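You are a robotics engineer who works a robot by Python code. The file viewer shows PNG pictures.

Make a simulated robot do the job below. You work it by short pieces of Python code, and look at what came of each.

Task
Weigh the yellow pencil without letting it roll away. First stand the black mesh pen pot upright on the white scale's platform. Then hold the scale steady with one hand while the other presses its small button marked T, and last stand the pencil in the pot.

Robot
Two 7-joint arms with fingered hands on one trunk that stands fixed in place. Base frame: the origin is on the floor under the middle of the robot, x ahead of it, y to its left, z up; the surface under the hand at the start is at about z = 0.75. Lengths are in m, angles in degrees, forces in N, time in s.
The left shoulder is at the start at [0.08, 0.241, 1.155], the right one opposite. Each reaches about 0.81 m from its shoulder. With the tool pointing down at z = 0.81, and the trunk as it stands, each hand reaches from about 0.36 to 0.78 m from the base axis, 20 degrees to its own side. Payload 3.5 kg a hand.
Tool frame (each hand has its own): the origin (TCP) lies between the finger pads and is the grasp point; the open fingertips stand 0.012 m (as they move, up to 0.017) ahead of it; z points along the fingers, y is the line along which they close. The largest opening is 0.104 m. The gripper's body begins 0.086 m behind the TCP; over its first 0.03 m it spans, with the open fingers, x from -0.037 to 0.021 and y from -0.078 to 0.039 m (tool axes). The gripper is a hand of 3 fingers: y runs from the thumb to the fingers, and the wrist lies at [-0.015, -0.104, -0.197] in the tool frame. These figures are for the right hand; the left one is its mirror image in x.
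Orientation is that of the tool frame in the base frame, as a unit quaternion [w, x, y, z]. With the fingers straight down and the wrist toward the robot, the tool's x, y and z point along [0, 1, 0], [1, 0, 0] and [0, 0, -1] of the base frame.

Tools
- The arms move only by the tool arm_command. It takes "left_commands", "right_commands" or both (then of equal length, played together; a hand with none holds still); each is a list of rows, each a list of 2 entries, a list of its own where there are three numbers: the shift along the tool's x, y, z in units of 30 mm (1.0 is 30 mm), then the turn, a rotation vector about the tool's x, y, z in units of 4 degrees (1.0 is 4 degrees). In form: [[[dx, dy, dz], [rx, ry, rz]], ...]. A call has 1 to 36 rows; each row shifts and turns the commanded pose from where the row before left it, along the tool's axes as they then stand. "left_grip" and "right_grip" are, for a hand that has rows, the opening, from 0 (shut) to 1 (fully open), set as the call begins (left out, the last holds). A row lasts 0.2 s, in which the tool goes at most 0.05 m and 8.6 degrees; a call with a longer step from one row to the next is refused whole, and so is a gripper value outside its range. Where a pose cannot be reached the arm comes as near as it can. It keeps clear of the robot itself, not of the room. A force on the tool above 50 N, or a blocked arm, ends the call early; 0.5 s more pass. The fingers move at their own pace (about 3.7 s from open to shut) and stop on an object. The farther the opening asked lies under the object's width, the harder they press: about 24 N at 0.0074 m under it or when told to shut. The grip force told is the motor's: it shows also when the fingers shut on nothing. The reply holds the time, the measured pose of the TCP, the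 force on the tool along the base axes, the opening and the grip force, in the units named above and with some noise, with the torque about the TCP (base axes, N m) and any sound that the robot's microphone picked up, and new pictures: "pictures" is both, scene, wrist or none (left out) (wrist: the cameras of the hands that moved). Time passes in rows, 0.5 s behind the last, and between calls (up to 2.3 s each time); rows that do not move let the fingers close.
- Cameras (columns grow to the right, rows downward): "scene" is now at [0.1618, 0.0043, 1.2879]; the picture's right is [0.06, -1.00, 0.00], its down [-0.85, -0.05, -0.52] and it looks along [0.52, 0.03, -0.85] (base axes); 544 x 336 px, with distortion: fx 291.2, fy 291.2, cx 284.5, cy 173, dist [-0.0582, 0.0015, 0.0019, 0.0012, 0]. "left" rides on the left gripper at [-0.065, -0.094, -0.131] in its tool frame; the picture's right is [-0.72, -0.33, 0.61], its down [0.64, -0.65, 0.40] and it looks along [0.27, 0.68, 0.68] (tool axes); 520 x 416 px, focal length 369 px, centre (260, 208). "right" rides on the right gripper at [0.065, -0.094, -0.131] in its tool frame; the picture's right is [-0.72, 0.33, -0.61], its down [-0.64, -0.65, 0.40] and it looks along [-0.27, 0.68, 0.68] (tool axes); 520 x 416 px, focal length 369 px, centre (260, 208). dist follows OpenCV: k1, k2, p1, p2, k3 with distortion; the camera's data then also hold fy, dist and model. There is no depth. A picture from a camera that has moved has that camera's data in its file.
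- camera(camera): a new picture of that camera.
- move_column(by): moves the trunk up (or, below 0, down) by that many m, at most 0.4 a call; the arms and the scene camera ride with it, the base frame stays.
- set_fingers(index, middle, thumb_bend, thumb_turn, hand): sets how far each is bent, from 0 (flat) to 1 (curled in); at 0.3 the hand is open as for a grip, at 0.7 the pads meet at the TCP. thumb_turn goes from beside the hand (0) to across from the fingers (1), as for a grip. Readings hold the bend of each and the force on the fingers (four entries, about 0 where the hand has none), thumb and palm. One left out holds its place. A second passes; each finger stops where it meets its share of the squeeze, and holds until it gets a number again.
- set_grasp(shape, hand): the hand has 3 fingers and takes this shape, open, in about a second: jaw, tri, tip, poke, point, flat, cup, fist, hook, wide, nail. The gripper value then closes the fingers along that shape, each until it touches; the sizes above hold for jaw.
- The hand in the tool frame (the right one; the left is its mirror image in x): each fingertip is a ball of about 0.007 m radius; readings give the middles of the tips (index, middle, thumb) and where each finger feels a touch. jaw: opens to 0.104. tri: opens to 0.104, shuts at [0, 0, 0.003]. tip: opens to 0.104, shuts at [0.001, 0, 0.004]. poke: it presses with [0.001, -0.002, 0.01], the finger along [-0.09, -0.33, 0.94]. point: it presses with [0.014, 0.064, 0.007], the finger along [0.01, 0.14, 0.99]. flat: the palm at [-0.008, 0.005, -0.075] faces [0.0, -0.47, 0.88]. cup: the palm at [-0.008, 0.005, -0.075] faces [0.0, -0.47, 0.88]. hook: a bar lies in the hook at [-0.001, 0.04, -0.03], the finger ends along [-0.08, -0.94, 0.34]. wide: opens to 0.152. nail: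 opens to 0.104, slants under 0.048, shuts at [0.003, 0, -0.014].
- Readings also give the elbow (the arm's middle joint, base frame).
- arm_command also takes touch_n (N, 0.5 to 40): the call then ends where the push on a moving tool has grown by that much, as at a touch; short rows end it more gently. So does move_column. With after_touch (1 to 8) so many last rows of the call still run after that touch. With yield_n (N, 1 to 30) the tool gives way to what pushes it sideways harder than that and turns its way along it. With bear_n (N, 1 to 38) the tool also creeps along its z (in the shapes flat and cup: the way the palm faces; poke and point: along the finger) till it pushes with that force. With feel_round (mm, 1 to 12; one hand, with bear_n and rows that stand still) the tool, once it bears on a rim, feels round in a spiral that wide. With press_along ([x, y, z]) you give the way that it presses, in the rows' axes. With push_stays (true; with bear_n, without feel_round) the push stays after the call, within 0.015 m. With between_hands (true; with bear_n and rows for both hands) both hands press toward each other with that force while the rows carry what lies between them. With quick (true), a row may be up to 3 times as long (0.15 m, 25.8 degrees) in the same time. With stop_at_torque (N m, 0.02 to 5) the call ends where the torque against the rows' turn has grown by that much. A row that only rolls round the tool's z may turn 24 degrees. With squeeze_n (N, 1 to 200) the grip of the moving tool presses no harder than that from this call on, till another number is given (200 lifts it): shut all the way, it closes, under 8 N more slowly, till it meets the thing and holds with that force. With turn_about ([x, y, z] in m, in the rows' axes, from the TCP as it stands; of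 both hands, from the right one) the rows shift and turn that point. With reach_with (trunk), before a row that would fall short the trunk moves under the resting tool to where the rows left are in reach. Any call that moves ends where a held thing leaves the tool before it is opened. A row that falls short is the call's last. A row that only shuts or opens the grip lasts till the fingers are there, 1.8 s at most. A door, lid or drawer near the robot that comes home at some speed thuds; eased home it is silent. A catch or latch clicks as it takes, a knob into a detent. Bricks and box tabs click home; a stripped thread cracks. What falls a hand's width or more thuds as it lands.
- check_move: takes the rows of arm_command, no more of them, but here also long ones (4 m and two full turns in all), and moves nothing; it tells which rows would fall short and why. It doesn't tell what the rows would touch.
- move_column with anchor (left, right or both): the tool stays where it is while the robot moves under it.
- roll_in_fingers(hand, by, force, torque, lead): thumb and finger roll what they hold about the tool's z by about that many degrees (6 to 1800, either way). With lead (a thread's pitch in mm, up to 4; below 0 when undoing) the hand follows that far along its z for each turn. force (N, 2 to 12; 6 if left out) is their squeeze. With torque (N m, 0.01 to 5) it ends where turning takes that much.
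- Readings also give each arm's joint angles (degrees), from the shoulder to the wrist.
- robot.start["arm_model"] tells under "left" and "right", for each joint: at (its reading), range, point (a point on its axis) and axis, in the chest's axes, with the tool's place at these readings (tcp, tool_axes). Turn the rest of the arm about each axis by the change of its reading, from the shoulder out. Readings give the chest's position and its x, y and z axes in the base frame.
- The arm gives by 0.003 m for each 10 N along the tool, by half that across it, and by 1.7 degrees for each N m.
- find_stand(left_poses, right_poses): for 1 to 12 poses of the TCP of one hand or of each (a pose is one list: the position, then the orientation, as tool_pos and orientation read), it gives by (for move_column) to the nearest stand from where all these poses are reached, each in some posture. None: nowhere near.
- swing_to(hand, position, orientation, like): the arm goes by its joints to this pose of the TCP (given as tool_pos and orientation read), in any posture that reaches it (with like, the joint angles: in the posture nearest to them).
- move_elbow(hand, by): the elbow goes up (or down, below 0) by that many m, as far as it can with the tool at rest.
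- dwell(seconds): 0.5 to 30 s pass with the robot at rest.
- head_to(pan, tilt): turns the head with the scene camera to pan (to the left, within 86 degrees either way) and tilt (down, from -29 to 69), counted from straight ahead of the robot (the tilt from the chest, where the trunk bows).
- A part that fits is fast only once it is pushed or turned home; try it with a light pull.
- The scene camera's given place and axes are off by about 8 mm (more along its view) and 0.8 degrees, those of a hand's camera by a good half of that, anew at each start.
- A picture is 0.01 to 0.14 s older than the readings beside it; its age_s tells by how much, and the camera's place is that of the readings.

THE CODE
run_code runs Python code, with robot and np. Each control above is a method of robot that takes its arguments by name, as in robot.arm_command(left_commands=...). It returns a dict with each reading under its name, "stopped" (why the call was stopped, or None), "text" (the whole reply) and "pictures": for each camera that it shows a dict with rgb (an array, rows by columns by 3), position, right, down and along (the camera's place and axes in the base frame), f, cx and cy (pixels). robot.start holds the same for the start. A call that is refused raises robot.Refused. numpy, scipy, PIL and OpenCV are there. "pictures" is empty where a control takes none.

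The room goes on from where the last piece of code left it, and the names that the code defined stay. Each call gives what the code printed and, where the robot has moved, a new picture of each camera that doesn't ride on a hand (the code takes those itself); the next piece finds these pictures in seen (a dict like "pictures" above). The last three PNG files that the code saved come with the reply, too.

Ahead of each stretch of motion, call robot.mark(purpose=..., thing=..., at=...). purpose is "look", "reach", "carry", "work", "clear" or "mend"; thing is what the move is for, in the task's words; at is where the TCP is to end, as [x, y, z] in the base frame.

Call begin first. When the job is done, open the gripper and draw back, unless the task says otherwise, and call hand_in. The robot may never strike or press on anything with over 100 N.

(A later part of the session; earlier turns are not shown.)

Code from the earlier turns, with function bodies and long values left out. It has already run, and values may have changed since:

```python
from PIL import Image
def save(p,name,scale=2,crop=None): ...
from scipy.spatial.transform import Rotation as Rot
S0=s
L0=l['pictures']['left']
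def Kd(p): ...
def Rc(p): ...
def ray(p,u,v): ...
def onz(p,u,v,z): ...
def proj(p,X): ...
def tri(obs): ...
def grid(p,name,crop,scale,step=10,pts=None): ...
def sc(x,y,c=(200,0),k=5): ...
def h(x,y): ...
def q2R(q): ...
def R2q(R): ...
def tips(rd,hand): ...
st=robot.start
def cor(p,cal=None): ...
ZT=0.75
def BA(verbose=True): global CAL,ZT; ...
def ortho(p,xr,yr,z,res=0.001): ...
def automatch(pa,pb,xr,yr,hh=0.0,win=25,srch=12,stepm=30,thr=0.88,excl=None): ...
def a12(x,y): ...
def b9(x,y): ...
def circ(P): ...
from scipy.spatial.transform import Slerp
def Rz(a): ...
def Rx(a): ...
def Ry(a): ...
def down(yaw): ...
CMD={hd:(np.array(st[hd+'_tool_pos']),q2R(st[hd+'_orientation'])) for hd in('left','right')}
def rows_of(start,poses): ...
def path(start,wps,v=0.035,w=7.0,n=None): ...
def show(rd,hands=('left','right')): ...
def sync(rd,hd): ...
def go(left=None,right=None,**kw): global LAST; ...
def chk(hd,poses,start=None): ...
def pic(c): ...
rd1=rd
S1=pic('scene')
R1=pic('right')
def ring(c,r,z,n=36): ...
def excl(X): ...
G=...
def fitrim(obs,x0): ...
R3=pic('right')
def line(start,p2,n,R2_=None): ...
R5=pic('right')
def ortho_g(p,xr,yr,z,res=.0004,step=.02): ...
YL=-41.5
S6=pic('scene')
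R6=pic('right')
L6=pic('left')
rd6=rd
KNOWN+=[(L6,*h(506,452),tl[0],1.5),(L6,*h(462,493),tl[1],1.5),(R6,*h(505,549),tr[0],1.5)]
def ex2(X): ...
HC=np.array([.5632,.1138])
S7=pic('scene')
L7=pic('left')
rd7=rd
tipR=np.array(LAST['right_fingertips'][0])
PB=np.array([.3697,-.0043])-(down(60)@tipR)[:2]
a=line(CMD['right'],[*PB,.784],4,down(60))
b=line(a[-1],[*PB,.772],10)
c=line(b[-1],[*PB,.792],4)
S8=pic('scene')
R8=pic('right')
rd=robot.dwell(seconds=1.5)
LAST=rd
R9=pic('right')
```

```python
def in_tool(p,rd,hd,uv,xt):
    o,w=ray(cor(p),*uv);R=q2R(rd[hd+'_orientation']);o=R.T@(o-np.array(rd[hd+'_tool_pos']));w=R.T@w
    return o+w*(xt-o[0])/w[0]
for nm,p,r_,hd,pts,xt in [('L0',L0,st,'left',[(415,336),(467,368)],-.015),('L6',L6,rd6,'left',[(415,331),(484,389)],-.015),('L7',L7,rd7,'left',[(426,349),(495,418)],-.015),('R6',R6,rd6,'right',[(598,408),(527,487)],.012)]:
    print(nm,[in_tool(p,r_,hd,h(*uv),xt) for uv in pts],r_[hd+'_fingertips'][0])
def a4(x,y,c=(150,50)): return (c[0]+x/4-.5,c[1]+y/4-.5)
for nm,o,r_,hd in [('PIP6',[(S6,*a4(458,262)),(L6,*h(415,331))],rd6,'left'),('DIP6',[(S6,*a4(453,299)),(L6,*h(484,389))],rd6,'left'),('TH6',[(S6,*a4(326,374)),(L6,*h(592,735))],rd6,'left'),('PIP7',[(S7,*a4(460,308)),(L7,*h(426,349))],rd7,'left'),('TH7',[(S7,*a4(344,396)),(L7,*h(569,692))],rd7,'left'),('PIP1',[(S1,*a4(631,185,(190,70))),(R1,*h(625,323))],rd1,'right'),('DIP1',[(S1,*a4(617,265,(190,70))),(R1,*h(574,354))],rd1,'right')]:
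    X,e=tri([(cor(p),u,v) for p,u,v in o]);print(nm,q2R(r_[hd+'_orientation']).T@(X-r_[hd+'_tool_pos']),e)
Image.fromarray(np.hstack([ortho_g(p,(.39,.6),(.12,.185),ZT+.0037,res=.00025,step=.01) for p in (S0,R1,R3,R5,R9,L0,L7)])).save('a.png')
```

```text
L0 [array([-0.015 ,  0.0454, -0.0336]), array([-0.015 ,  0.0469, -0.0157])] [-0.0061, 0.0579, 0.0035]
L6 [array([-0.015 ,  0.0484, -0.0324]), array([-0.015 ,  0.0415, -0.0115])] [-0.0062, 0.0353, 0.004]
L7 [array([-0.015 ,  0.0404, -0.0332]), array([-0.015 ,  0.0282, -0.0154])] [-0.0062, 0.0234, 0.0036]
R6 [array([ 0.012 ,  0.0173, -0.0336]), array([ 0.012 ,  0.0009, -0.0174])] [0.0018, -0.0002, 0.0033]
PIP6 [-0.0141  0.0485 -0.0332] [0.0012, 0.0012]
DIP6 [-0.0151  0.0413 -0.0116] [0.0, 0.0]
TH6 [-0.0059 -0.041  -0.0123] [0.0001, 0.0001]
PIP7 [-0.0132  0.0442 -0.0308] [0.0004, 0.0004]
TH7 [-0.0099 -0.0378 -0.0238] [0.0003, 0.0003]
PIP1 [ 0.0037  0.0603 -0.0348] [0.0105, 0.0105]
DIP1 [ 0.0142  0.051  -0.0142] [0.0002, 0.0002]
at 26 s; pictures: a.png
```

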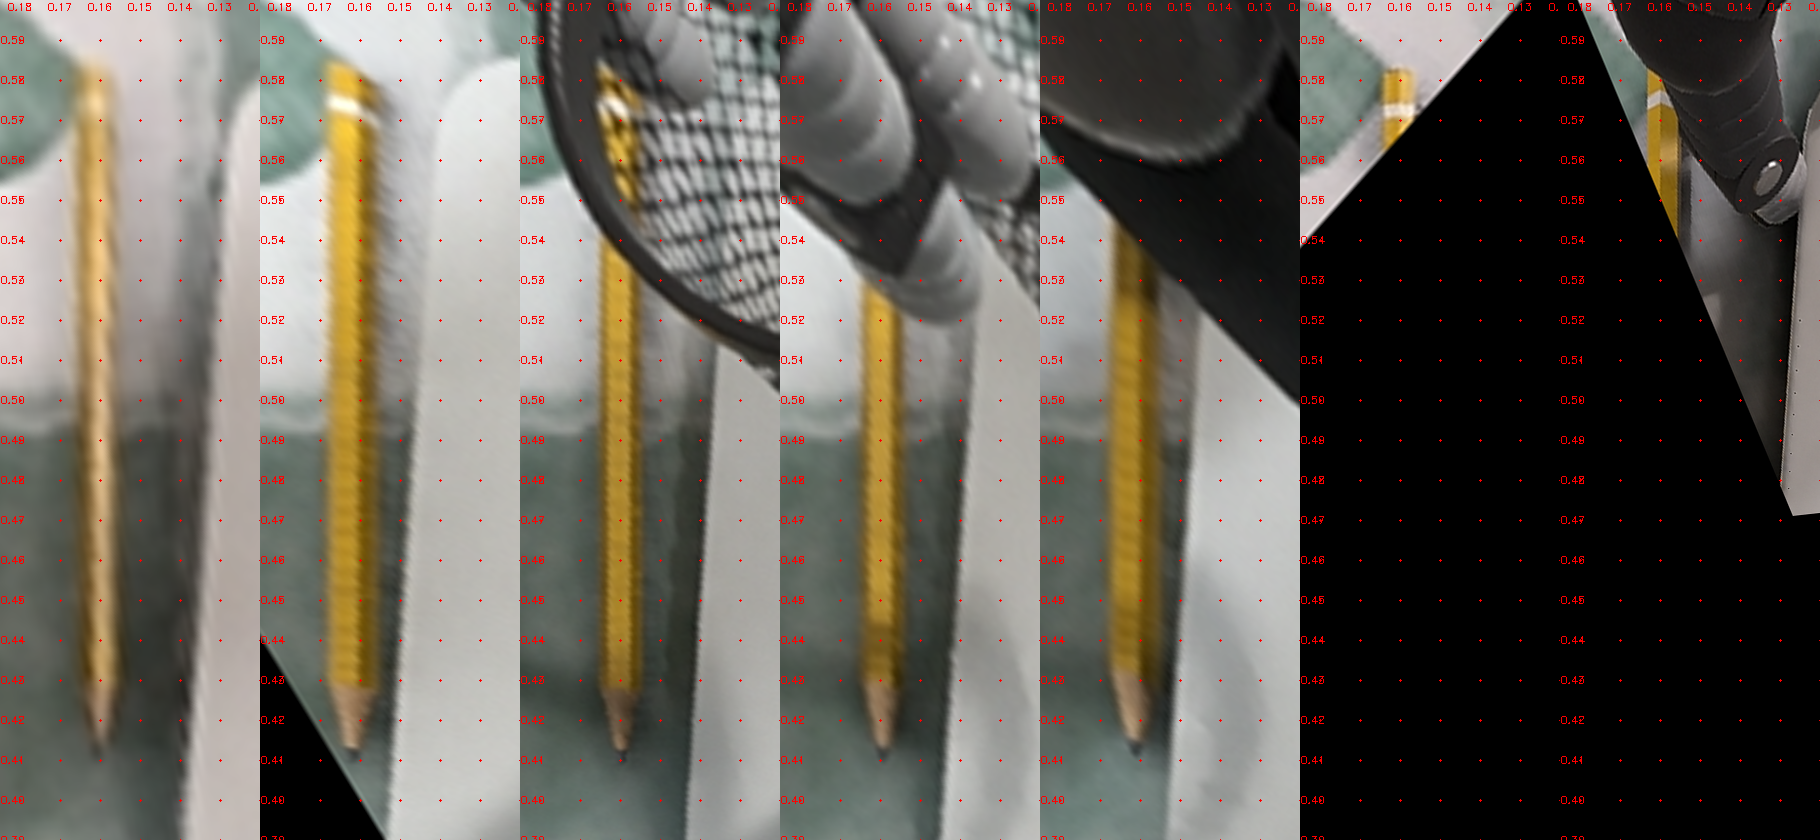

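```python
sync(LAST,'left');sync(LAST,'right')
PG=np.array([.453,.1602])
def carryR(yaw,lean):  # yaw of the finger direction in plan, lean of the pencil from the vertical
    return Rz(yaw+180)@Ry(90-lean)@down(-90)
print(carryR(-80,20))
chk('left',[([*HC,.795],down(YL)),([*PG,.785],down(-90)),([*PG,.759],down(-90)),([*PG,.80],down(-90)),([.46,.16,.95],Slerp([0,1],Rot.from_matrix([down(-90),carryR(-80,20)]))(.4).as_matrix()),([.49,.01,1.02],carryR(-80,20)),([.49,.0,.895],carryR(-80,20))])
robot.mark(purpose='clear',thing='white scale',at=[HC[0],HC[1],.795])
pr=path(CMD['right'],[([.375,-.04,.85],down(60)),([.42,-.18,.92],down(60))],v=.04)
pl=[CMD['left']]*3+path(CMD['left'],[([HC[0],HC[1]+.002,.795],down(YL))],n=len(pr)-3)
rd=go(left=pl,right=pr,left_grip=.48)
robot.mark(purpose='reach',thing='yellow pencil',at=[PG[0],PG[1],.759])
rd=go(left=path(CMD['left'],[([.50,.148,.80],down(-70)),([*PG,.785],down(-90))]),left_grip=.155,pictures='both')
S10=pic('scene');L10=pic('left');R10=pic('right');rd10=rd
pen=np.stack([np.linspace(.41,.583,18),np.full(18,.1598),np.full(18,ZT+.0037)],1)
grid(S10,'a.png',(130,100,340,250),6,20,proj(cor(S10),tips(rd,'left')))
grid(L10,'l.png',(0,0,520,416),2,40,proj(cor(L10),np.vstack([tips(rd,'left'),pen])))
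print(tips(rd,'left'))
```

```text
[[-0.0594  0.9848  0.1632]
 [ 0.3368  0.1736 -0.9254]
 [-0.9397 -0.     -0.342 ]]
every row is in reach
left fingertips at the last pose, as now bent (base frame): [[0.515, -0.002, 0.898], [0.512, 0.004, 0.883], [0.464, -0.007, 0.892]]
t 28.2 stopped: None
left pos [0.5641, 0.1145, 0.7943] cmd [0.5632 0.1158 0.795 ] roterr [-0.1 -0.2 -0.3] F [-0.3, -0.2, 0.7] w 0.0494 gf 0.1 ff [0.0, 0.0, 0.0, 0.1, 0.0, 0.1] 
   q [59.3, 33.8, -61.8, 91.0, 52.7, -56.1, 7.6] elbow [0.2927, 0.3865, 0.9921] tips [[-0.0062, 0.0314, 0.0044], [0.0114, 0.0321, 0.004], [-0.0003, -0.0326, 0.0023]]
right pos [0.4206, -0.1781, 0.9214] cmd [ 0.42 -0.18  0.92] roterr [ 0.   0.1 -0. ] F [-0.6, -0.3, 0.6] w 0.0001 gf 0.1 ff [0.1, 0.0, 0.0, 0.0, 0.0, 0.0] 
   q [53.3, 59.2, -43.3, 128.6, 76.6, -69.9, -2.2] elbow [0.2148, -0.4906, 1.0457] tips [[0.0031, 0.0006, 0.0018], [-0.0093, -0.004, -0.047], [0.0053, -0.0035, -0.0411]]
   left joints allow a turn about the tool's z of [80.0, -150.0]
   right joints allow a turn about the tool's z of [140.0, -190.0]
t 30.5 stopped: None
left pos [0.4533, 0.162, 0.7853] cmd [0.453  0.1602 0.785 ] roterr [ 0.2 -0.1  0.1] F [-0.3, 0.5, 0.2] w 0.0161 gf 0.1 ff [0.0, 0.1, 0.0, 0.0, 0.0, 0.0] 
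   q [56.0, 46.6, -62.4, 97.9, 89.4, -62.8, -52.8] elbow [0.2506, 0.4399, 1.0078] tips [[-0.0058, 0.0152, 0.0041], [0.0112, 0.0155, 0.0039], [-0.0004, -0.0164, 0.0025]]
   left joints allow a turn about the tool's z of [150.0, -130.0]
[[0.4475 0.1468 0.7811]
 [0.4645 0.1465 0.7814]
 [0.4529 0.1784 0.7829]]
at 30 s; pictures: scene, a.png, l.png
```

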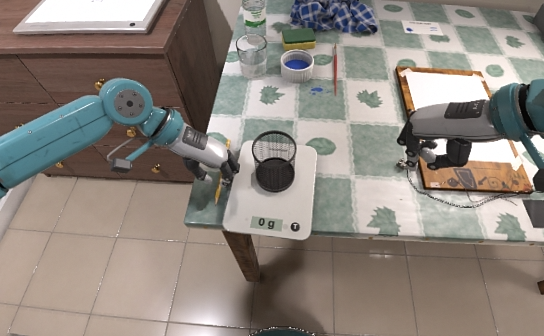

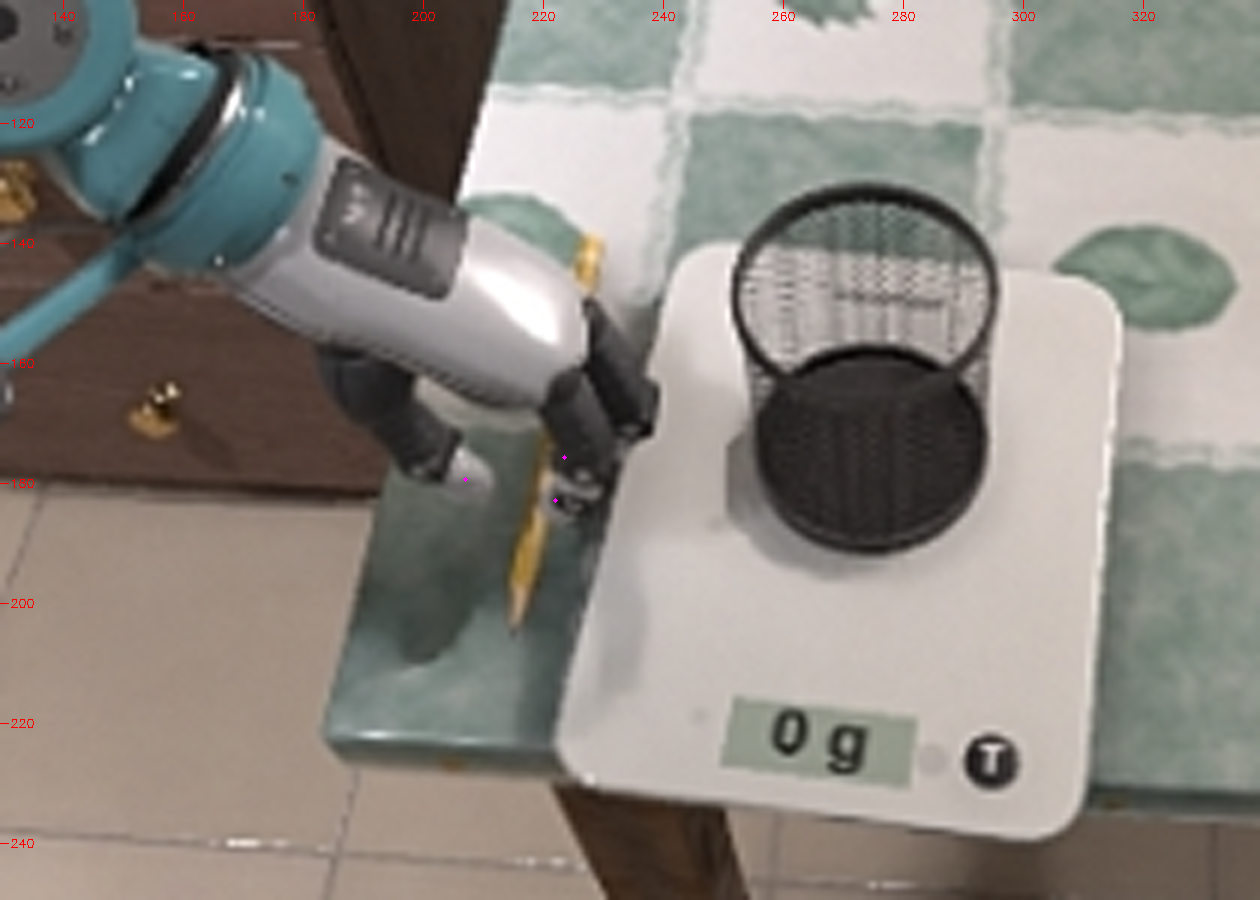

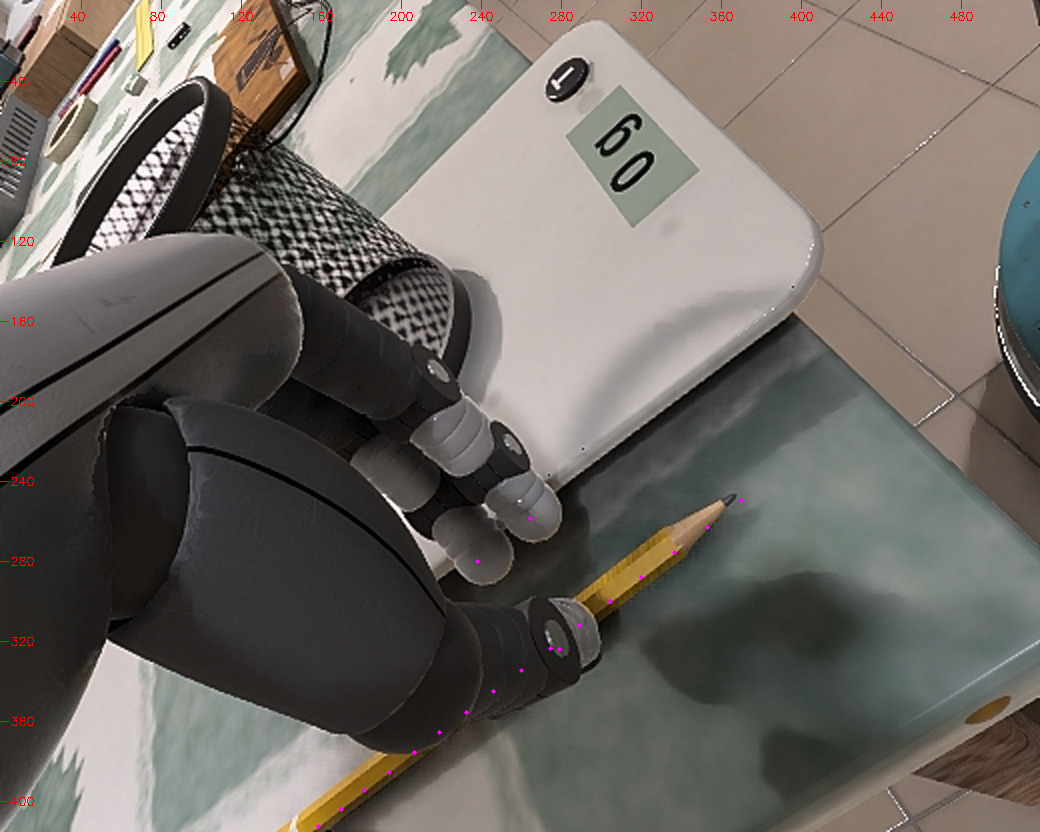

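```python
tl=tips(rd10,'left')
KNOWN+=[(L10,*h(534,514),tl[0],1.2),(L10,*h(487,559),tl[1],1.2)]
G['dispFL'].append((L10,*h(634,228)));G['dispFR'].append((L10,*h(566,135)));G['dispNL'].append((L10,*h(701,171)));G['dispNR'].append((L10,*h(619,86)));G['T'].append((L10,*h(566,79)));G['tip'].append((L10,*h(737,495)))
BA()
for k,o in G.items(): print(k,*tri([(cor(p),u,v) for p,u,v in o]))
Lc=cor(L10)
for zt in (.748,.75):
    print('pen',[onz(Lc,*h(*uv),zt+.0036) for uv in [(737,495),(676,538),(600,594),(380,769),(297,826)]])
    print('edge',[onz(Lc,*h(*uv),zt+.0145) for uv in [(790,316),(680,398),(570,482)]])
print([in_tool(L10,rd10,'left',h(*uv),-.015) for uv in [(438,371),(513,444)]])
def a6(x,y): return (130+x/6-.5,100+y/6-.5)
rim2=[a6(*p) for p in [(865,190),(800,205),(755,240),(736,295),(750,345),(790,383),(870,402),(945,382),(985,340),(996,295),(975,240),(930,204)]]
print(circ([onz(cor(S10),*p,ZT+.0186+.0967) for p in rim2]))
grid(R10,'r.png',(0,0,520,416),2,40,proj(cor(R10),ring([.48,.043],.0394,.864)))
```

```text
scene [ 1.8997 -3.4444 -3.8294] [ 0.347  -0.1165 -0.1641]
left [ 0.3822 -2.047   9.0845] [-0.0287  0.3295  0.3022]
right [ 0.2762  4.2355 -2.2079] [ 0.2532 -0.3837 -0.292 ]
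ZT 0.7486957121721092 0.0008083335714332765 rms 0.4987804653574351 known [ 0.8 -0.2  0.1 -0.1 -0.8 -0.3  0.6  1.2 -0.3  0.3  0.9 -0.1  0.8 -1.1  1.   0.3  0.2 -0.4 -0.9 -1.1 -0.8  1.4 -3.   0.2]
logo [0.551  0.0416 0.7647] [0.0001, 0.0003, 0.0003]
spot [0.4502 0.0942 0.767 ] [0.0003, 0.0007, 0.001, 0.0006]
dispFL [0.387  0.08   0.7679] [0.0004, 0.0008, 0.0007, 0.0007, 0.0002, 0.0004]
dispFR [0.383  0.0201 0.7675] [0.0004, 0.0005, 0.0003, 0.0005, 0.0002, 0.0004]
eraser [0.5841 0.1627 0.7513] [0.0002, 0.0009, 0.0008]
tip [0.4102 0.1592 0.7533] [0.0011, 0.0005, 0.0007, 0.0008, 0.0004, 0.0003]
dispNL [0.3635 0.0816 0.7672] [0.0005, 0.0007, 0.0006, 0.0002]
dispNR [0.3596 0.0215 0.7668] [0.0008, 0.0002, 0.0006, 0.0005]
T [ 0.3701 -0.0042  0.7677] [0.0004, 0.0011, 0.0006, 0.0003, 0.0005]
spot2 [0.3793 0.0903 0.7676] [0.0003, 0.0007, 0.0004]
pen [array([0.4104, 0.1579, 0.7516]), array([0.4285, 0.157 , 0.7516]), array([0.4529, 0.1563, 0.7516]), array([0.5367, 0.1573, 0.7516]), array([0.5731, 0.1554, 0.7516])]
edge [array([0.3744, 0.1358, 0.7625]), array([0.4061, 0.1334, 0.7625]), array([0.4419, 0.1313, 0.7625])]
pen [array([0.4101, 0.159 , 0.7536]), array([0.4279, 0.1581, 0.7536]), array([0.4521, 0.1575, 0.7536]), array([0.5348, 0.1585, 0.7536]), array([0.5708, 0.1566, 0.7536])]
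edge [array([0.3746, 0.1373, 0.7645]), array([0.4058, 0.135 , 0.7645]), array([0.4412, 0.1329, 0.7645])]
[array([-0.015 ,  0.0371, -0.0287]), array([-0.015 ,  0.0246, -0.0088])]
(array([0.4805, 0.0418, 0.04  ]), np.float64(0.00045447482700082927))
at 30 s; pictures: r.png
```

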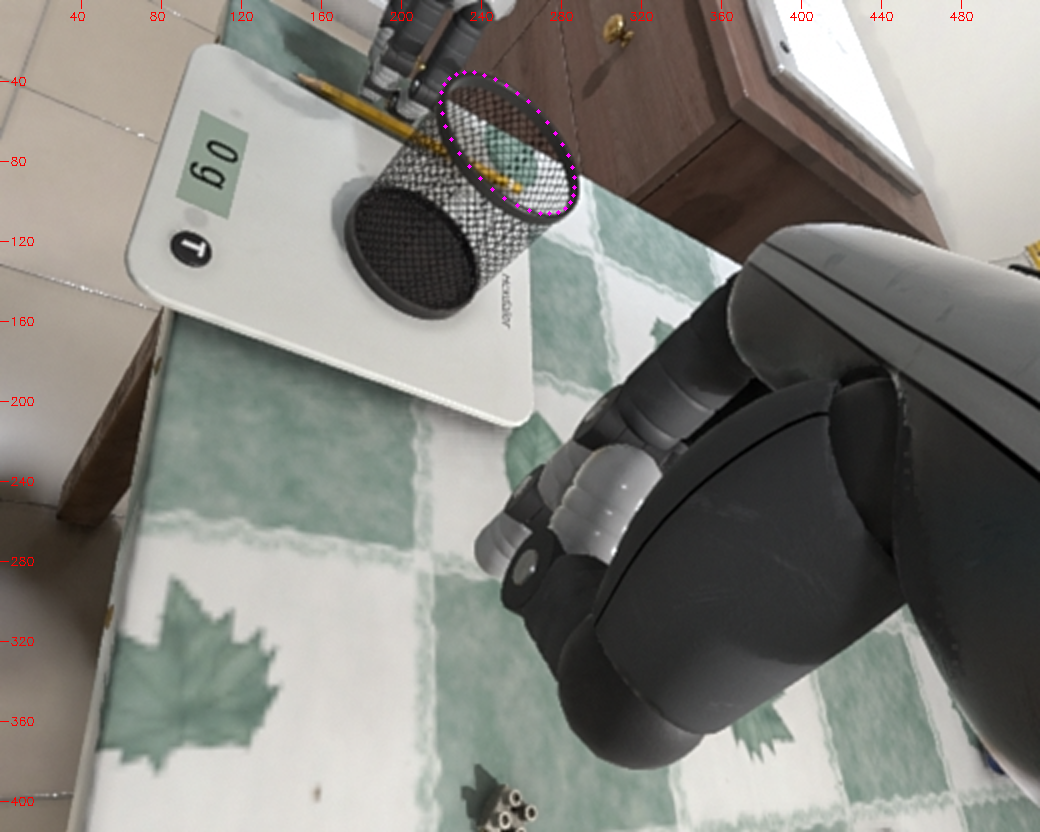

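```python
for nm,o in [('DIP',[(S10,*a6(570,506)),(L10,*h(513,444))]),('PIP',[(S10,*a6(583,475)),(L10,*h(438,371))]),('thIP',[(S10,*a6(425,469)),(L10,*h(555,638))])]:
    X,e=tri([(cor(p),u,v) for p,u,v in o]);print(nm,q2R(rd10['left_orientation']).T@(X-rd10['left_tool_pos']),e)
Sa=dict(S10);Sa['rgb']=np.mean([pic('scene')['rgb'] for i in range(4)],0)
Sa['rgb']=255*(Sa['rgb']/255)**.6
grid(Sa,'a.png',(185,150,245,210),16,10,proj(cor(S10),tips(rd10,'left')))
Lb=dict(L10);Lb['rgb']=255*(L10['rgb']/255)**.6
grid(Lb,'l.png',(190,160,380,360),5,20,proj(cor(L10),tips(rd10,'left')))
```

```text
DIP [-0.015   0.0239 -0.0097] [0.0004, 0.0004]
PIP [-0.0164  0.0323 -0.0327] [0.0006, 0.0006]
thIP [-0.0084 -0.0245 -0.0165] [0.001, 0.001]
at 30 s; pictures: a.png, l.png
```

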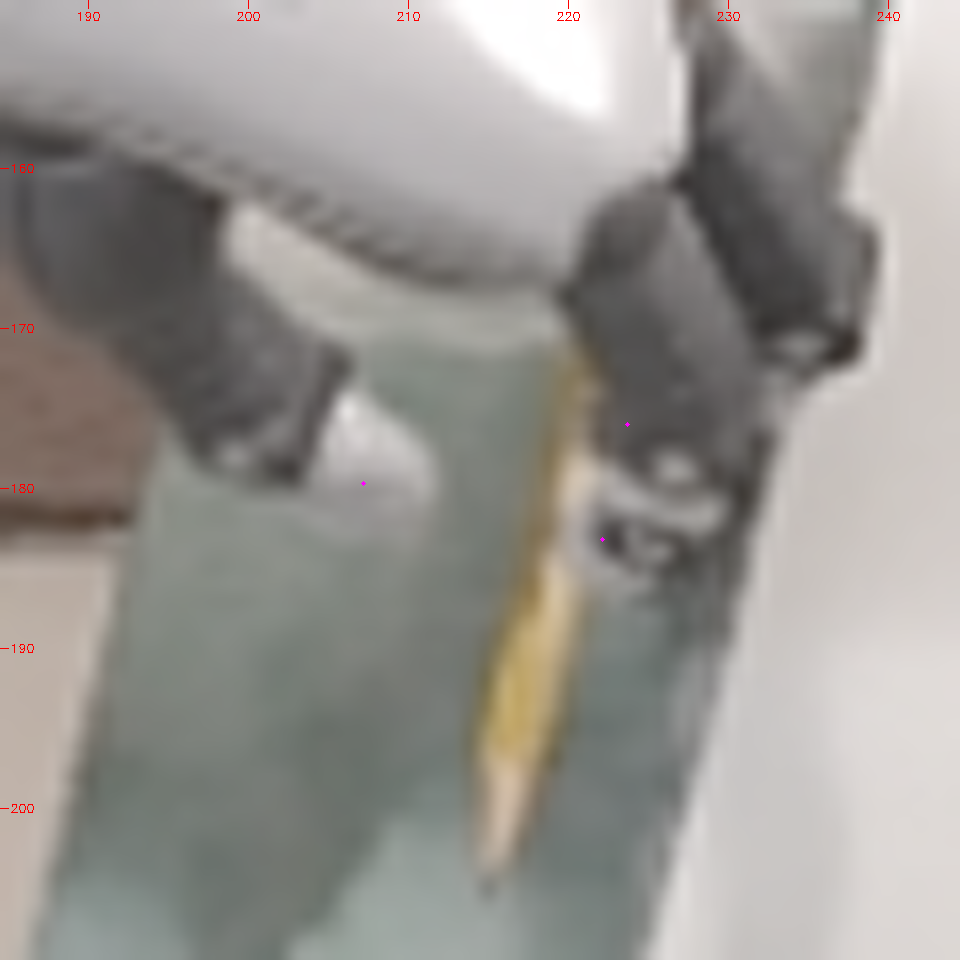

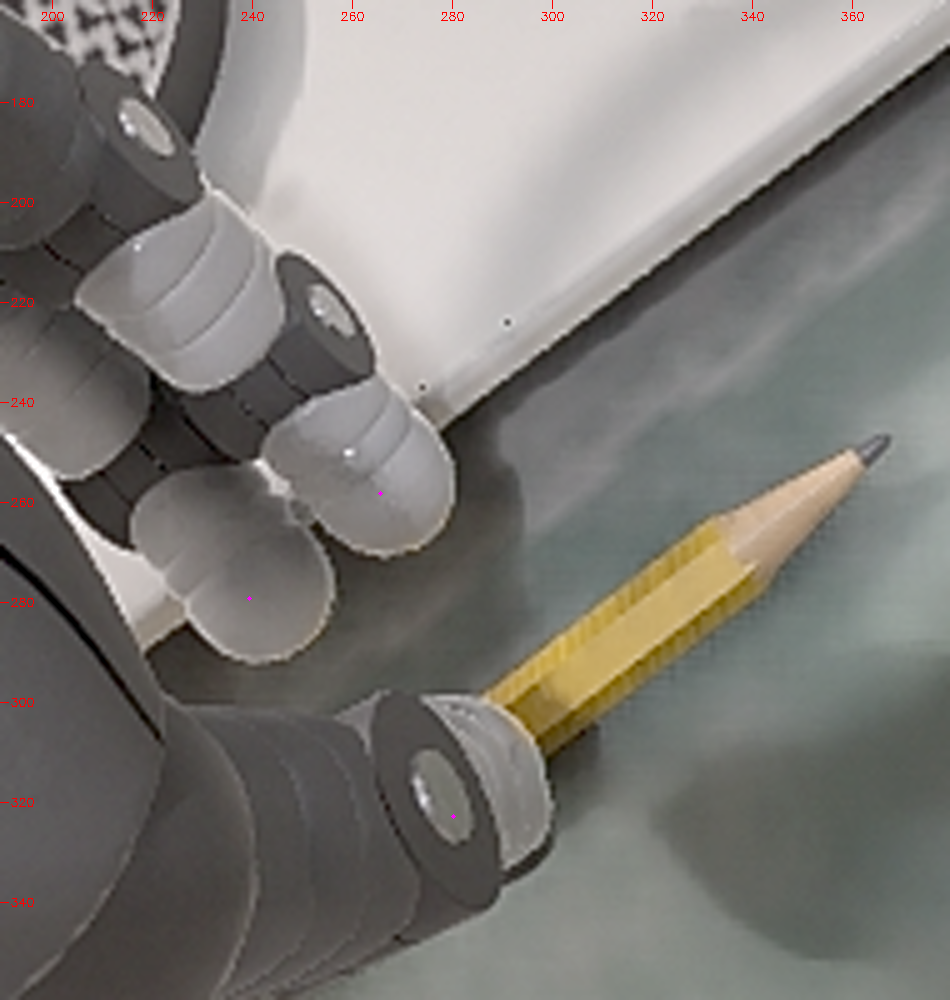

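```python
sync(LAST,'left')
RG=Rx(-2)@down(-90);print(RG)
PG=np.array([.457,.1615])
a=line(CMD['left'],[*PG,.765],5,RG);b=line(a[-1],[*PG,.756],9)
rd=go(left=a+b,touch_n=2,pictures='both')
S11=pic('scene');L11=pic('left');rd11=rd
print(tips(rd,'left'))
grid(S11,'a.png',(130,100,340,250),6,20,proj(cor(S11),tips(rd,'left')))
Lb=dict(L11);Lb['rgb']=255*(L11['rgb']/255)**.7
grid(Lb,'l.png',(150,130,400,380),4,20,proj(cor(L11),tips(rd,'left')))
```

```text
[[ 1.      0.      0.    ]
 [ 0.     -0.9994 -0.0349]
 [-0.      0.0349 -0.9994]]
t 32.0 stopped: stopped in row 5 (left hand): the force on the tool changed by as much as was asked; the commanded pose now lies on the row's line, as far along as the tool got
left pos [0.4548, 0.1589, 0.7694] cmd [0.4548 0.1589 0.7694] roterr [0. 0. 0.] F [0.0, 0.6, 1.1] w 0.0154 gf 0.1 ff [0.1, 1.5, 0.1, 0.0, 0.1, 0.0] 
   q [54.0, 45.8, -61.8, 95.1, 90.8, -61.0, -56.7] elbow [0.2514, 0.4379, 0.9988] tips [[-0.0058, 0.0152, 0.0041], [0.0112, 0.0155, 0.0039], [-0.0004, -0.0164, 0.0025]]
   left_touch [None, [0.0107, 0.0294, 0.0016], None]
   left joints allow a turn about the tool's z of [140.0, -140.0]
   stopped in row 5 (left hand) the force on the tool changed by as much as was asked; the commanded pose now lies on the row's line, as far along as the tool got
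[[0.449  0.1436 0.7657]
 [0.466  0.1433 0.7659]
 [0.4544 0.1752 0.7665]]
at 32 s; pictures: scene, a.png, l.png
```

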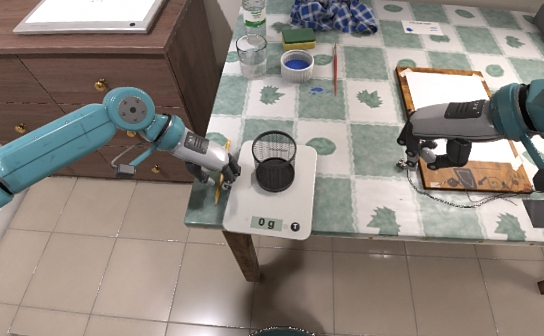

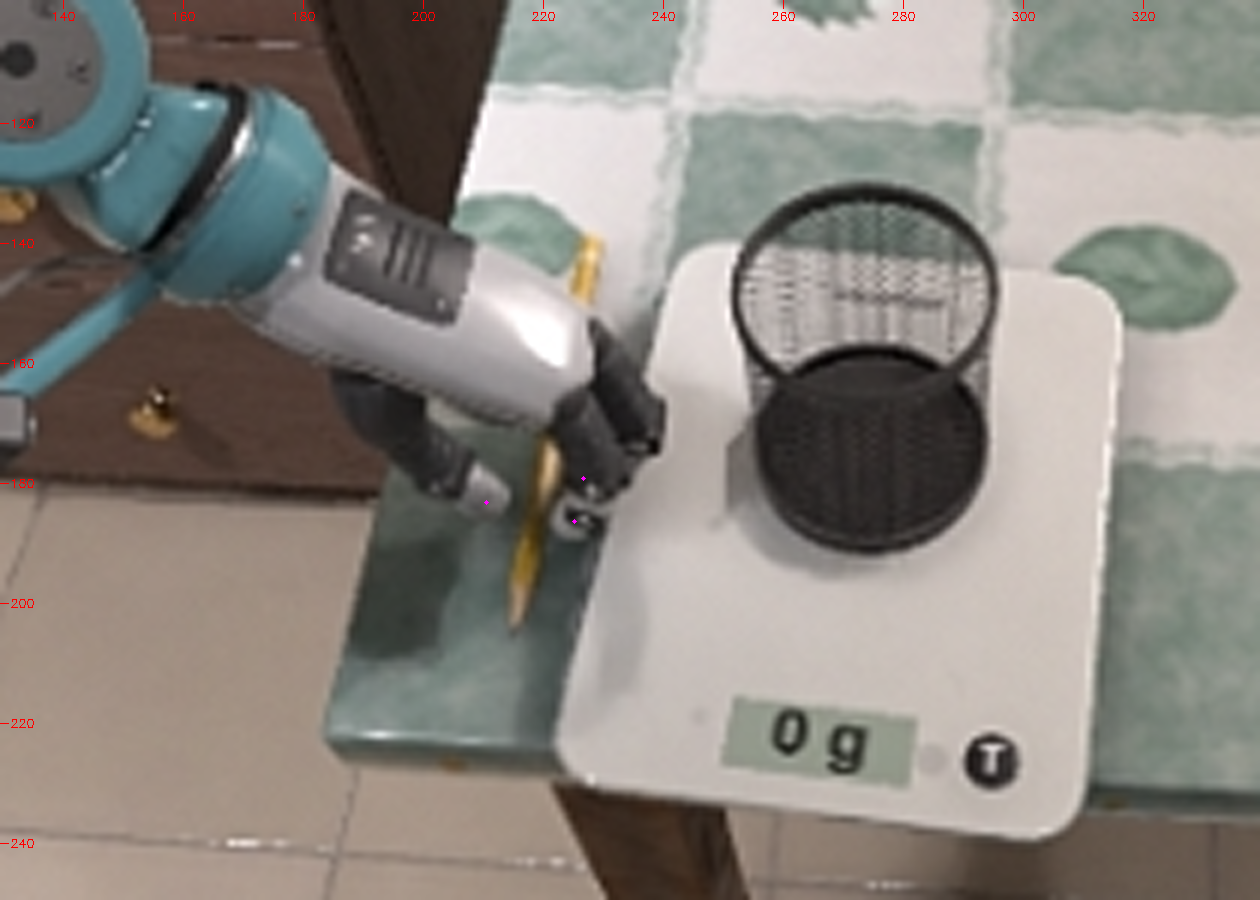

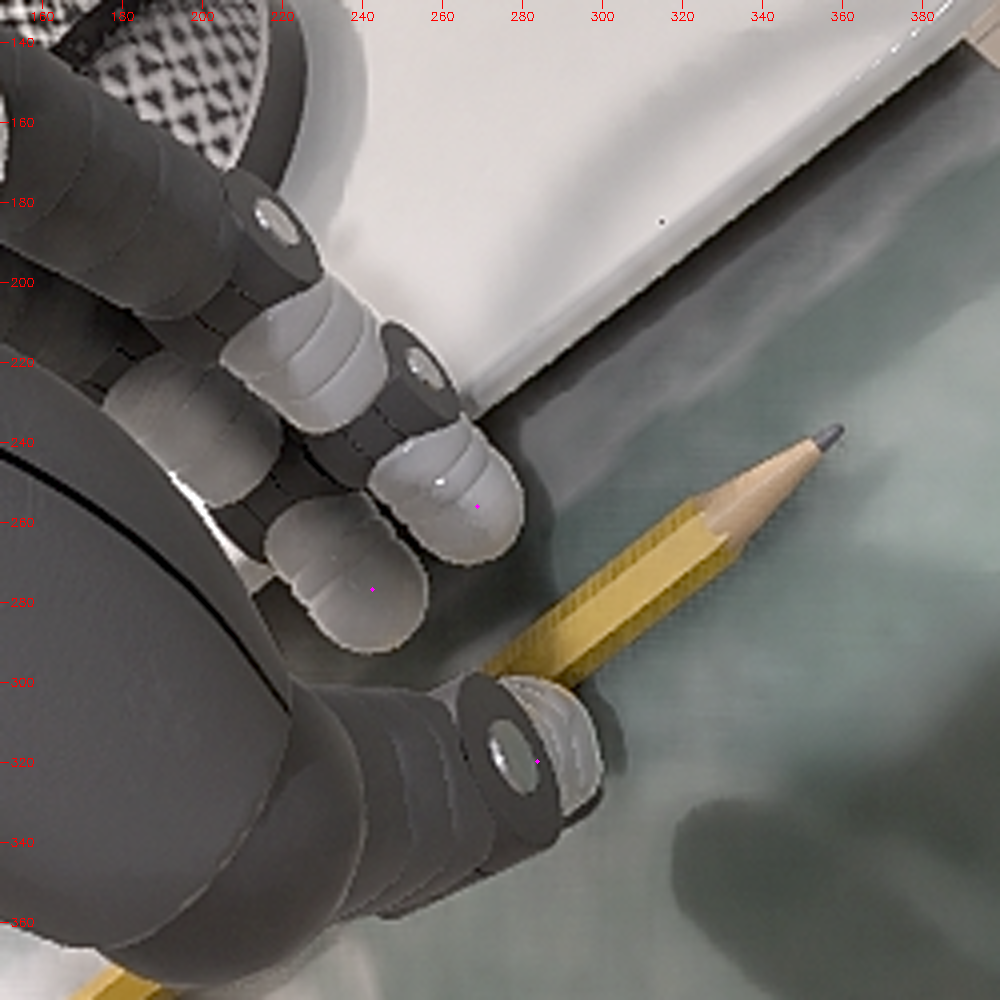

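```python
robot.mark(purpose='mend',thing='yellow pencil',at=[.456,.1705,.761])
ps=[([.456,y,z],RG) for y,z in [(.162,.7692),(.165,.7675),(.1675,.765),(.1695,.7638),(.1705,.763),(.1705,.762),(.1705,.761),(.1705,.760),(.1705,.759),(.1705,.758),(.1705,.757)]]
rd=go(left=ps,touch_n=2,pictures='both')
S12=pic('scene');L12=pic('left');rd12=rd
print(tips(rd,'left'))
def lview(p,rd,name='l.png',crop=(100,130,400,416),k=3):
    Lb=dict(p);Lb['rgb']=255*(p['rgb']/255)**.7
    grid(Lb,name,crop,k,20,proj(cor(p),tips(rd,'left')))
grid(S12,'a.png',(130,100,340,250),6,20,proj(cor(S12),tips(rd,'left')));lview(L12,rd)
```

```text
t 34.3 stopped: stopped in row 9 (left hand): the force on the tool changed by as much as was asked; the commanded pose now lies on the row's line, as far along as the tool got
left pos [0.4559, 0.171, 0.7627] cmd [0.4559 0.171  0.7627] roterr [0. 0. 0.] F [-0.9, -0.7, 0.8] w 0.0162 gf 0.0 ff [0.0, 0.1, 0.0, 0.0, 0.4, 0.0] 
   q [53.0, 46.3, -61.1, 93.0, 92.8, -61.2, -60.1] elbow [0.2475, 0.443, 0.999] tips [[-0.0058, 0.0152, 0.0041], [0.0112, 0.0155, 0.0039], [-0.0004, -0.0164, 0.0025]]
   left_touch [None, None, [-0.0036, -0.0192, 0.012]]
   left joints allow a turn about the tool's z of [140.0, -140.0]
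   stopped in row 9 (left hand) the force on the tool changed by as much as was asked; the commanded pose now lies on the row's line, as far along as the tool got
[[0.4501 0.1557 0.7592]
 [0.4671 0.1554 0.7593]
 [0.4555 0.1873 0.7596]]
at 34 s; pictures: scene, a.png, l.png
```

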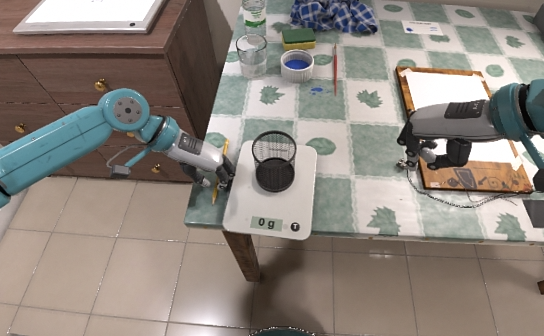

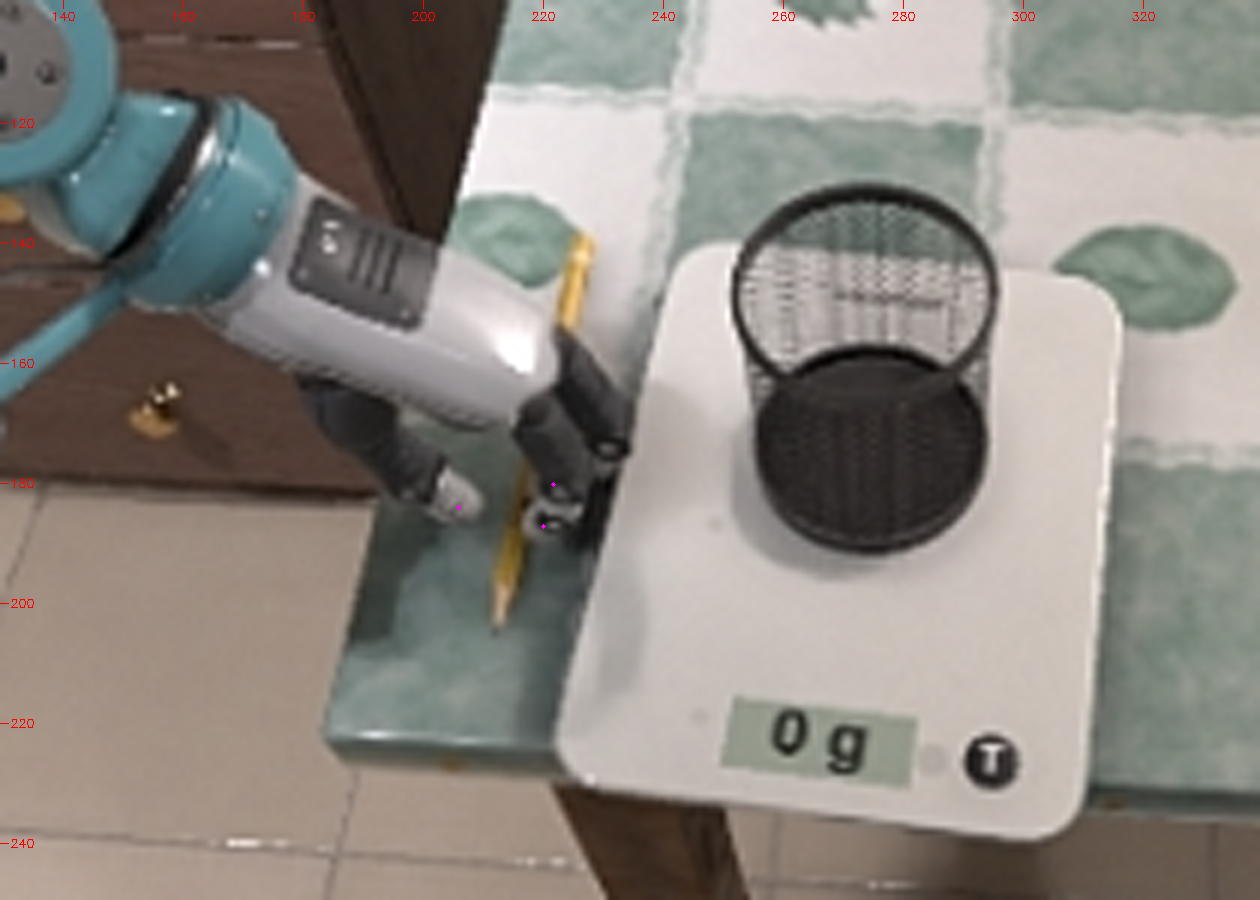

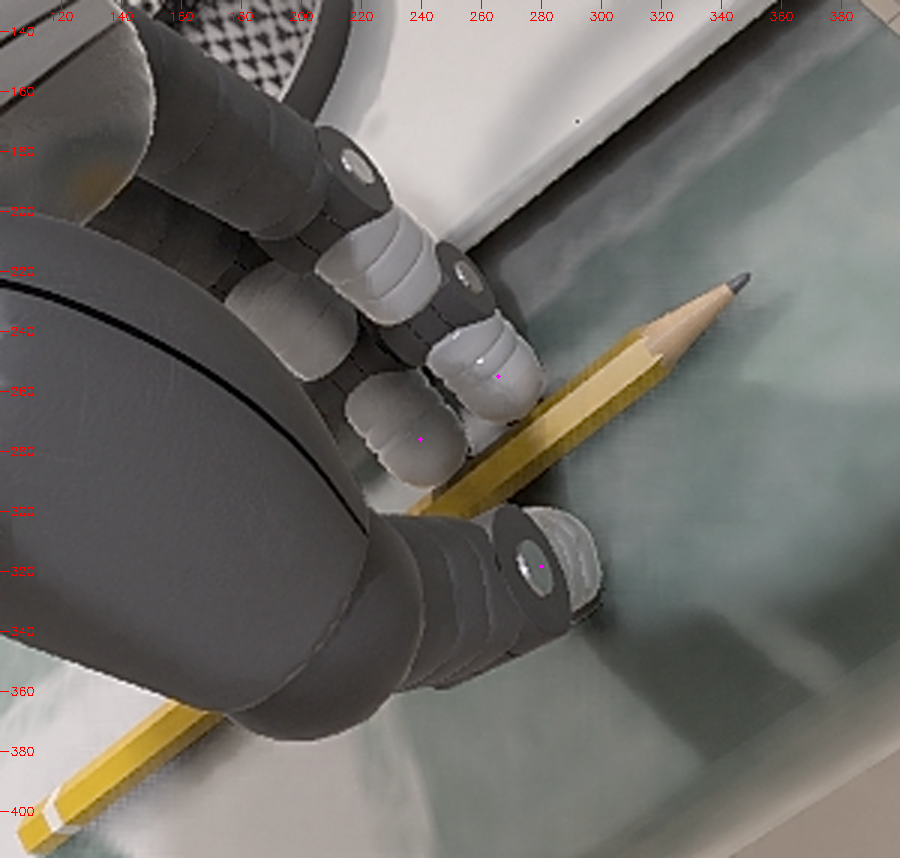

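```python
robot.mark(purpose='reach',thing='yellow pencil',at=[.456,.1695,.761])
RG=Rx(3)@down(-90)
ps=line(CMD['left'],[.456,.1695,.7612],2,RG);ps+=[ps[-1]]
rd=go(left=ps,bear_n=2.5)
print(tips(rd,'left'))
t=tips(rd,'left')
if t[:2,2].mean()<0.7585:
    rd=go(left=[CMD['left']]*3,left_grip=0,squeeze_n=4,bear_n=2,pictures='both')
S13=pic('scene');L13=pic('left');rd13=rd
print(tips(rd,'left'))
grid(S13,'a.png',(130,100,340,250),6,20,proj(cor(S13),tips(rd,'left')));lview(L13,rd)
```

```text
t 35.4 stopped: None
left pos [0.4561, 0.1699, 0.7628] cmd [0.4561 0.1699 0.7628] roterr [0. 0. 0.] F [-0.2, -0.5, 3.6] w 0.0161 gf 0.1 ff [2.9, 0.7, 0.0, 0.1, 0.0, 0.0] 
   q [55.3, 45.2, -63.4, 94.8, 86.9, -62.9, -54.2] elbow [0.2551, 0.4372, 1.0028] tips [[-0.0058, 0.0152, 0.0041], [0.0108, 0.0144, 0.0043], [-0.0004, -0.0164, 0.0025]]
   left_touch [[-0.0098, 0.0161, 0.0123], [0.0108, 0.0399, -0.0069], None]
   left joints allow a turn about the tool's z of [140.0, -160.0]
[[0.4503 0.1549 0.7579]
 [0.4669 0.1557 0.7578]
 [0.4557 0.1864 0.7612]]
t 36.9 stopped: None
left pos [0.4563, 0.1696, 0.763] cmd [0.4563 0.1696 0.763 ] roterr [0. 0. 0.] F [-0.7, -0.2, 2.7] w 0.0 gf 3.9 ff [3.1, 1.8, 0.0, 0.0, 4.5, 0.0] 
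   q [55.4, 45.2, -63.4, 94.9, 86.8, -63.0, -54.0] elbow [0.2554, 0.4378, 1.0015] tips [[-0.0058, 0.006, 0.0054], [0.0111, 0.0054, 0.0042], [0.0001, -0.0083, 0.003]]
   left_mean force [-0.23, 0.16, 2.37]
   left_touch [[-0.0059, 0.002, 0.007], [0.0114, 0.0015, 0.0066], [-0.0002, -0.0028, 0.0062]]
   right_mean force [0.04, 0.09, -0.45]
   left joints allow a turn about the tool's z of [140.0, -160.0]
[[0.4505 0.1639 0.7573]
 [0.4674 0.1644 0.7586]
 [0.4564 0.178  0.7604]]
at 37 s; pictures: scene, a.png, l.png
```

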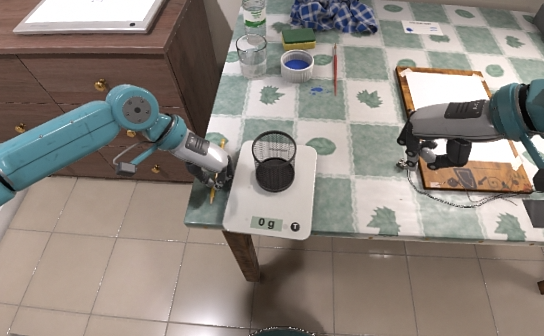

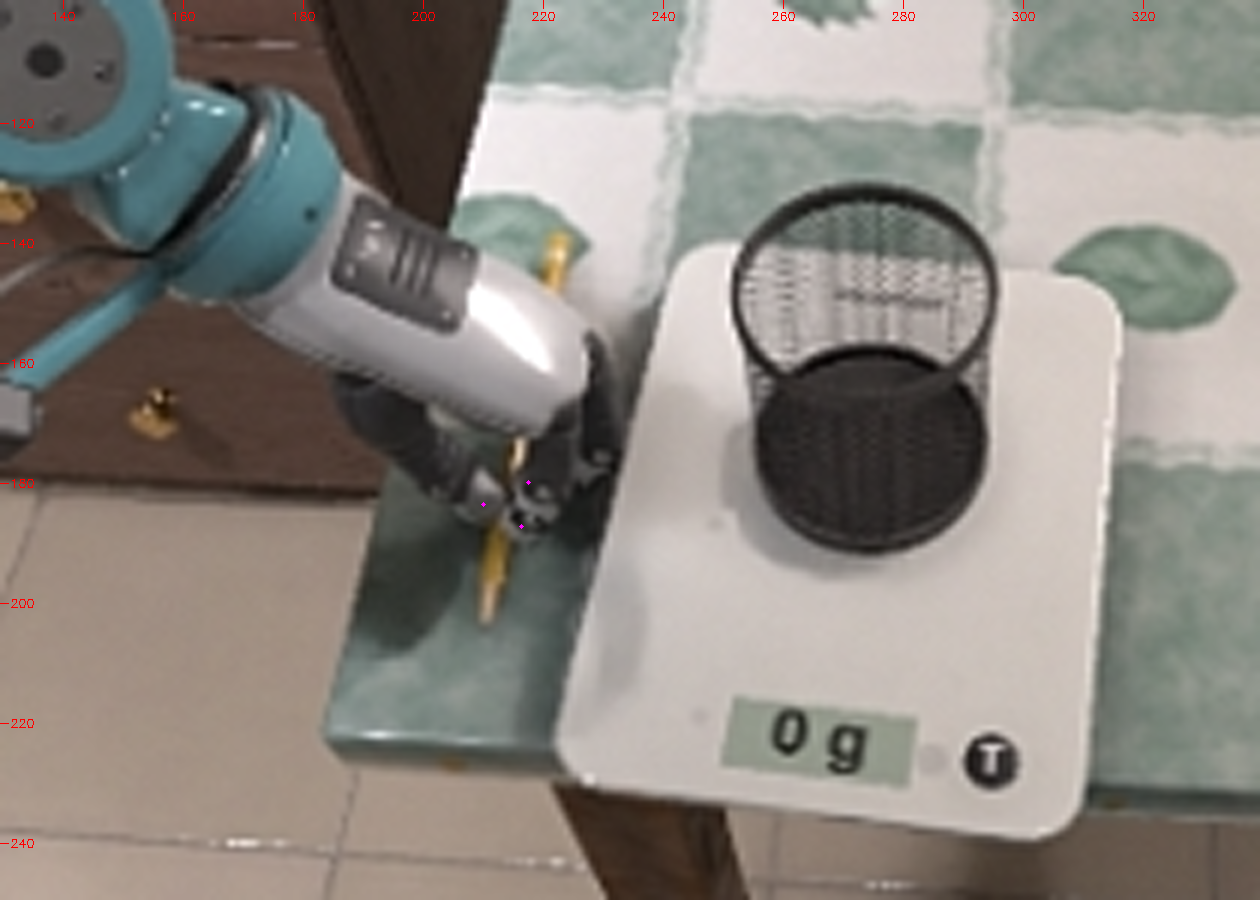

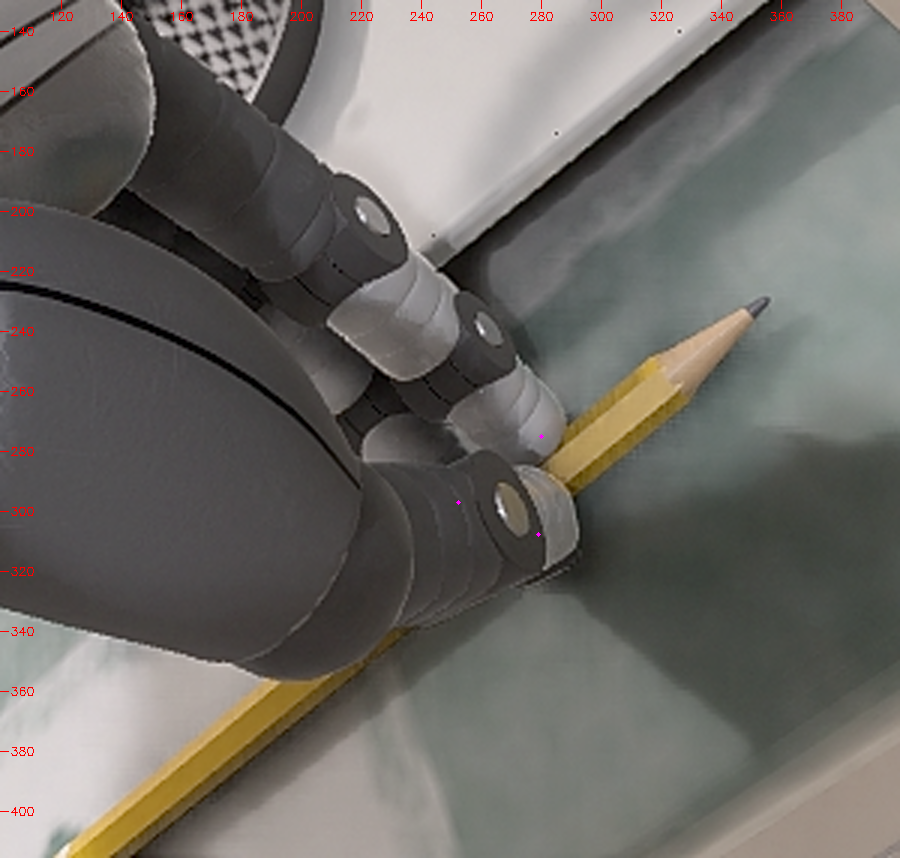

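```python
robot.mark(purpose='carry',thing='yellow pencil',at=[.488,.005,.895])
p0=CMD['left'][0]
rd=go(left=[(p0+[0,0,dz],CMD['left'][1]) for dz in (.004,.011,.019)],pictures='both')
S14=pic('scene');L14=pic('left');R14=pic('right');rd14=rd
print(tips(rd,'left'))
grid(S14,'a.png',(130,100,340,250),6,20,proj(cor(S14),tips(rd,'left')));lview(L14,rd)
grid(R14,'r.png',(100,0,320,130),5,20)
```

```text
t 37.9 stopped: None
left pos [0.4555, 0.1682, 0.7822] cmd [0.4563 0.1696 0.782 ] roterr [0. 0. 0.] F [-0.1, -0.6, 0.5] w 0.0 gf 4.4 ff [0.1, 0.0, 0.0, 0.0, 0.1, 0.0] 
   q [56.7, 46.1, -62.6, 97.2, 87.3, -64.7, -51.9] elbow [0.255, 0.4389, 1.0089] tips [[-0.0045, 0.0049, 0.0038], [0.0113, 0.0042, 0.0028], [-0.0001, -0.005, 0.0021]]
   left joints allow a turn about the tool's z of [150.0, -130.0]
[[0.451  0.1635 0.7782]
 [0.4668 0.1641 0.7792]
 [0.4554 0.1733 0.7804]]
at 38 s; pictures: scene, a.png, l.png, r.png
```

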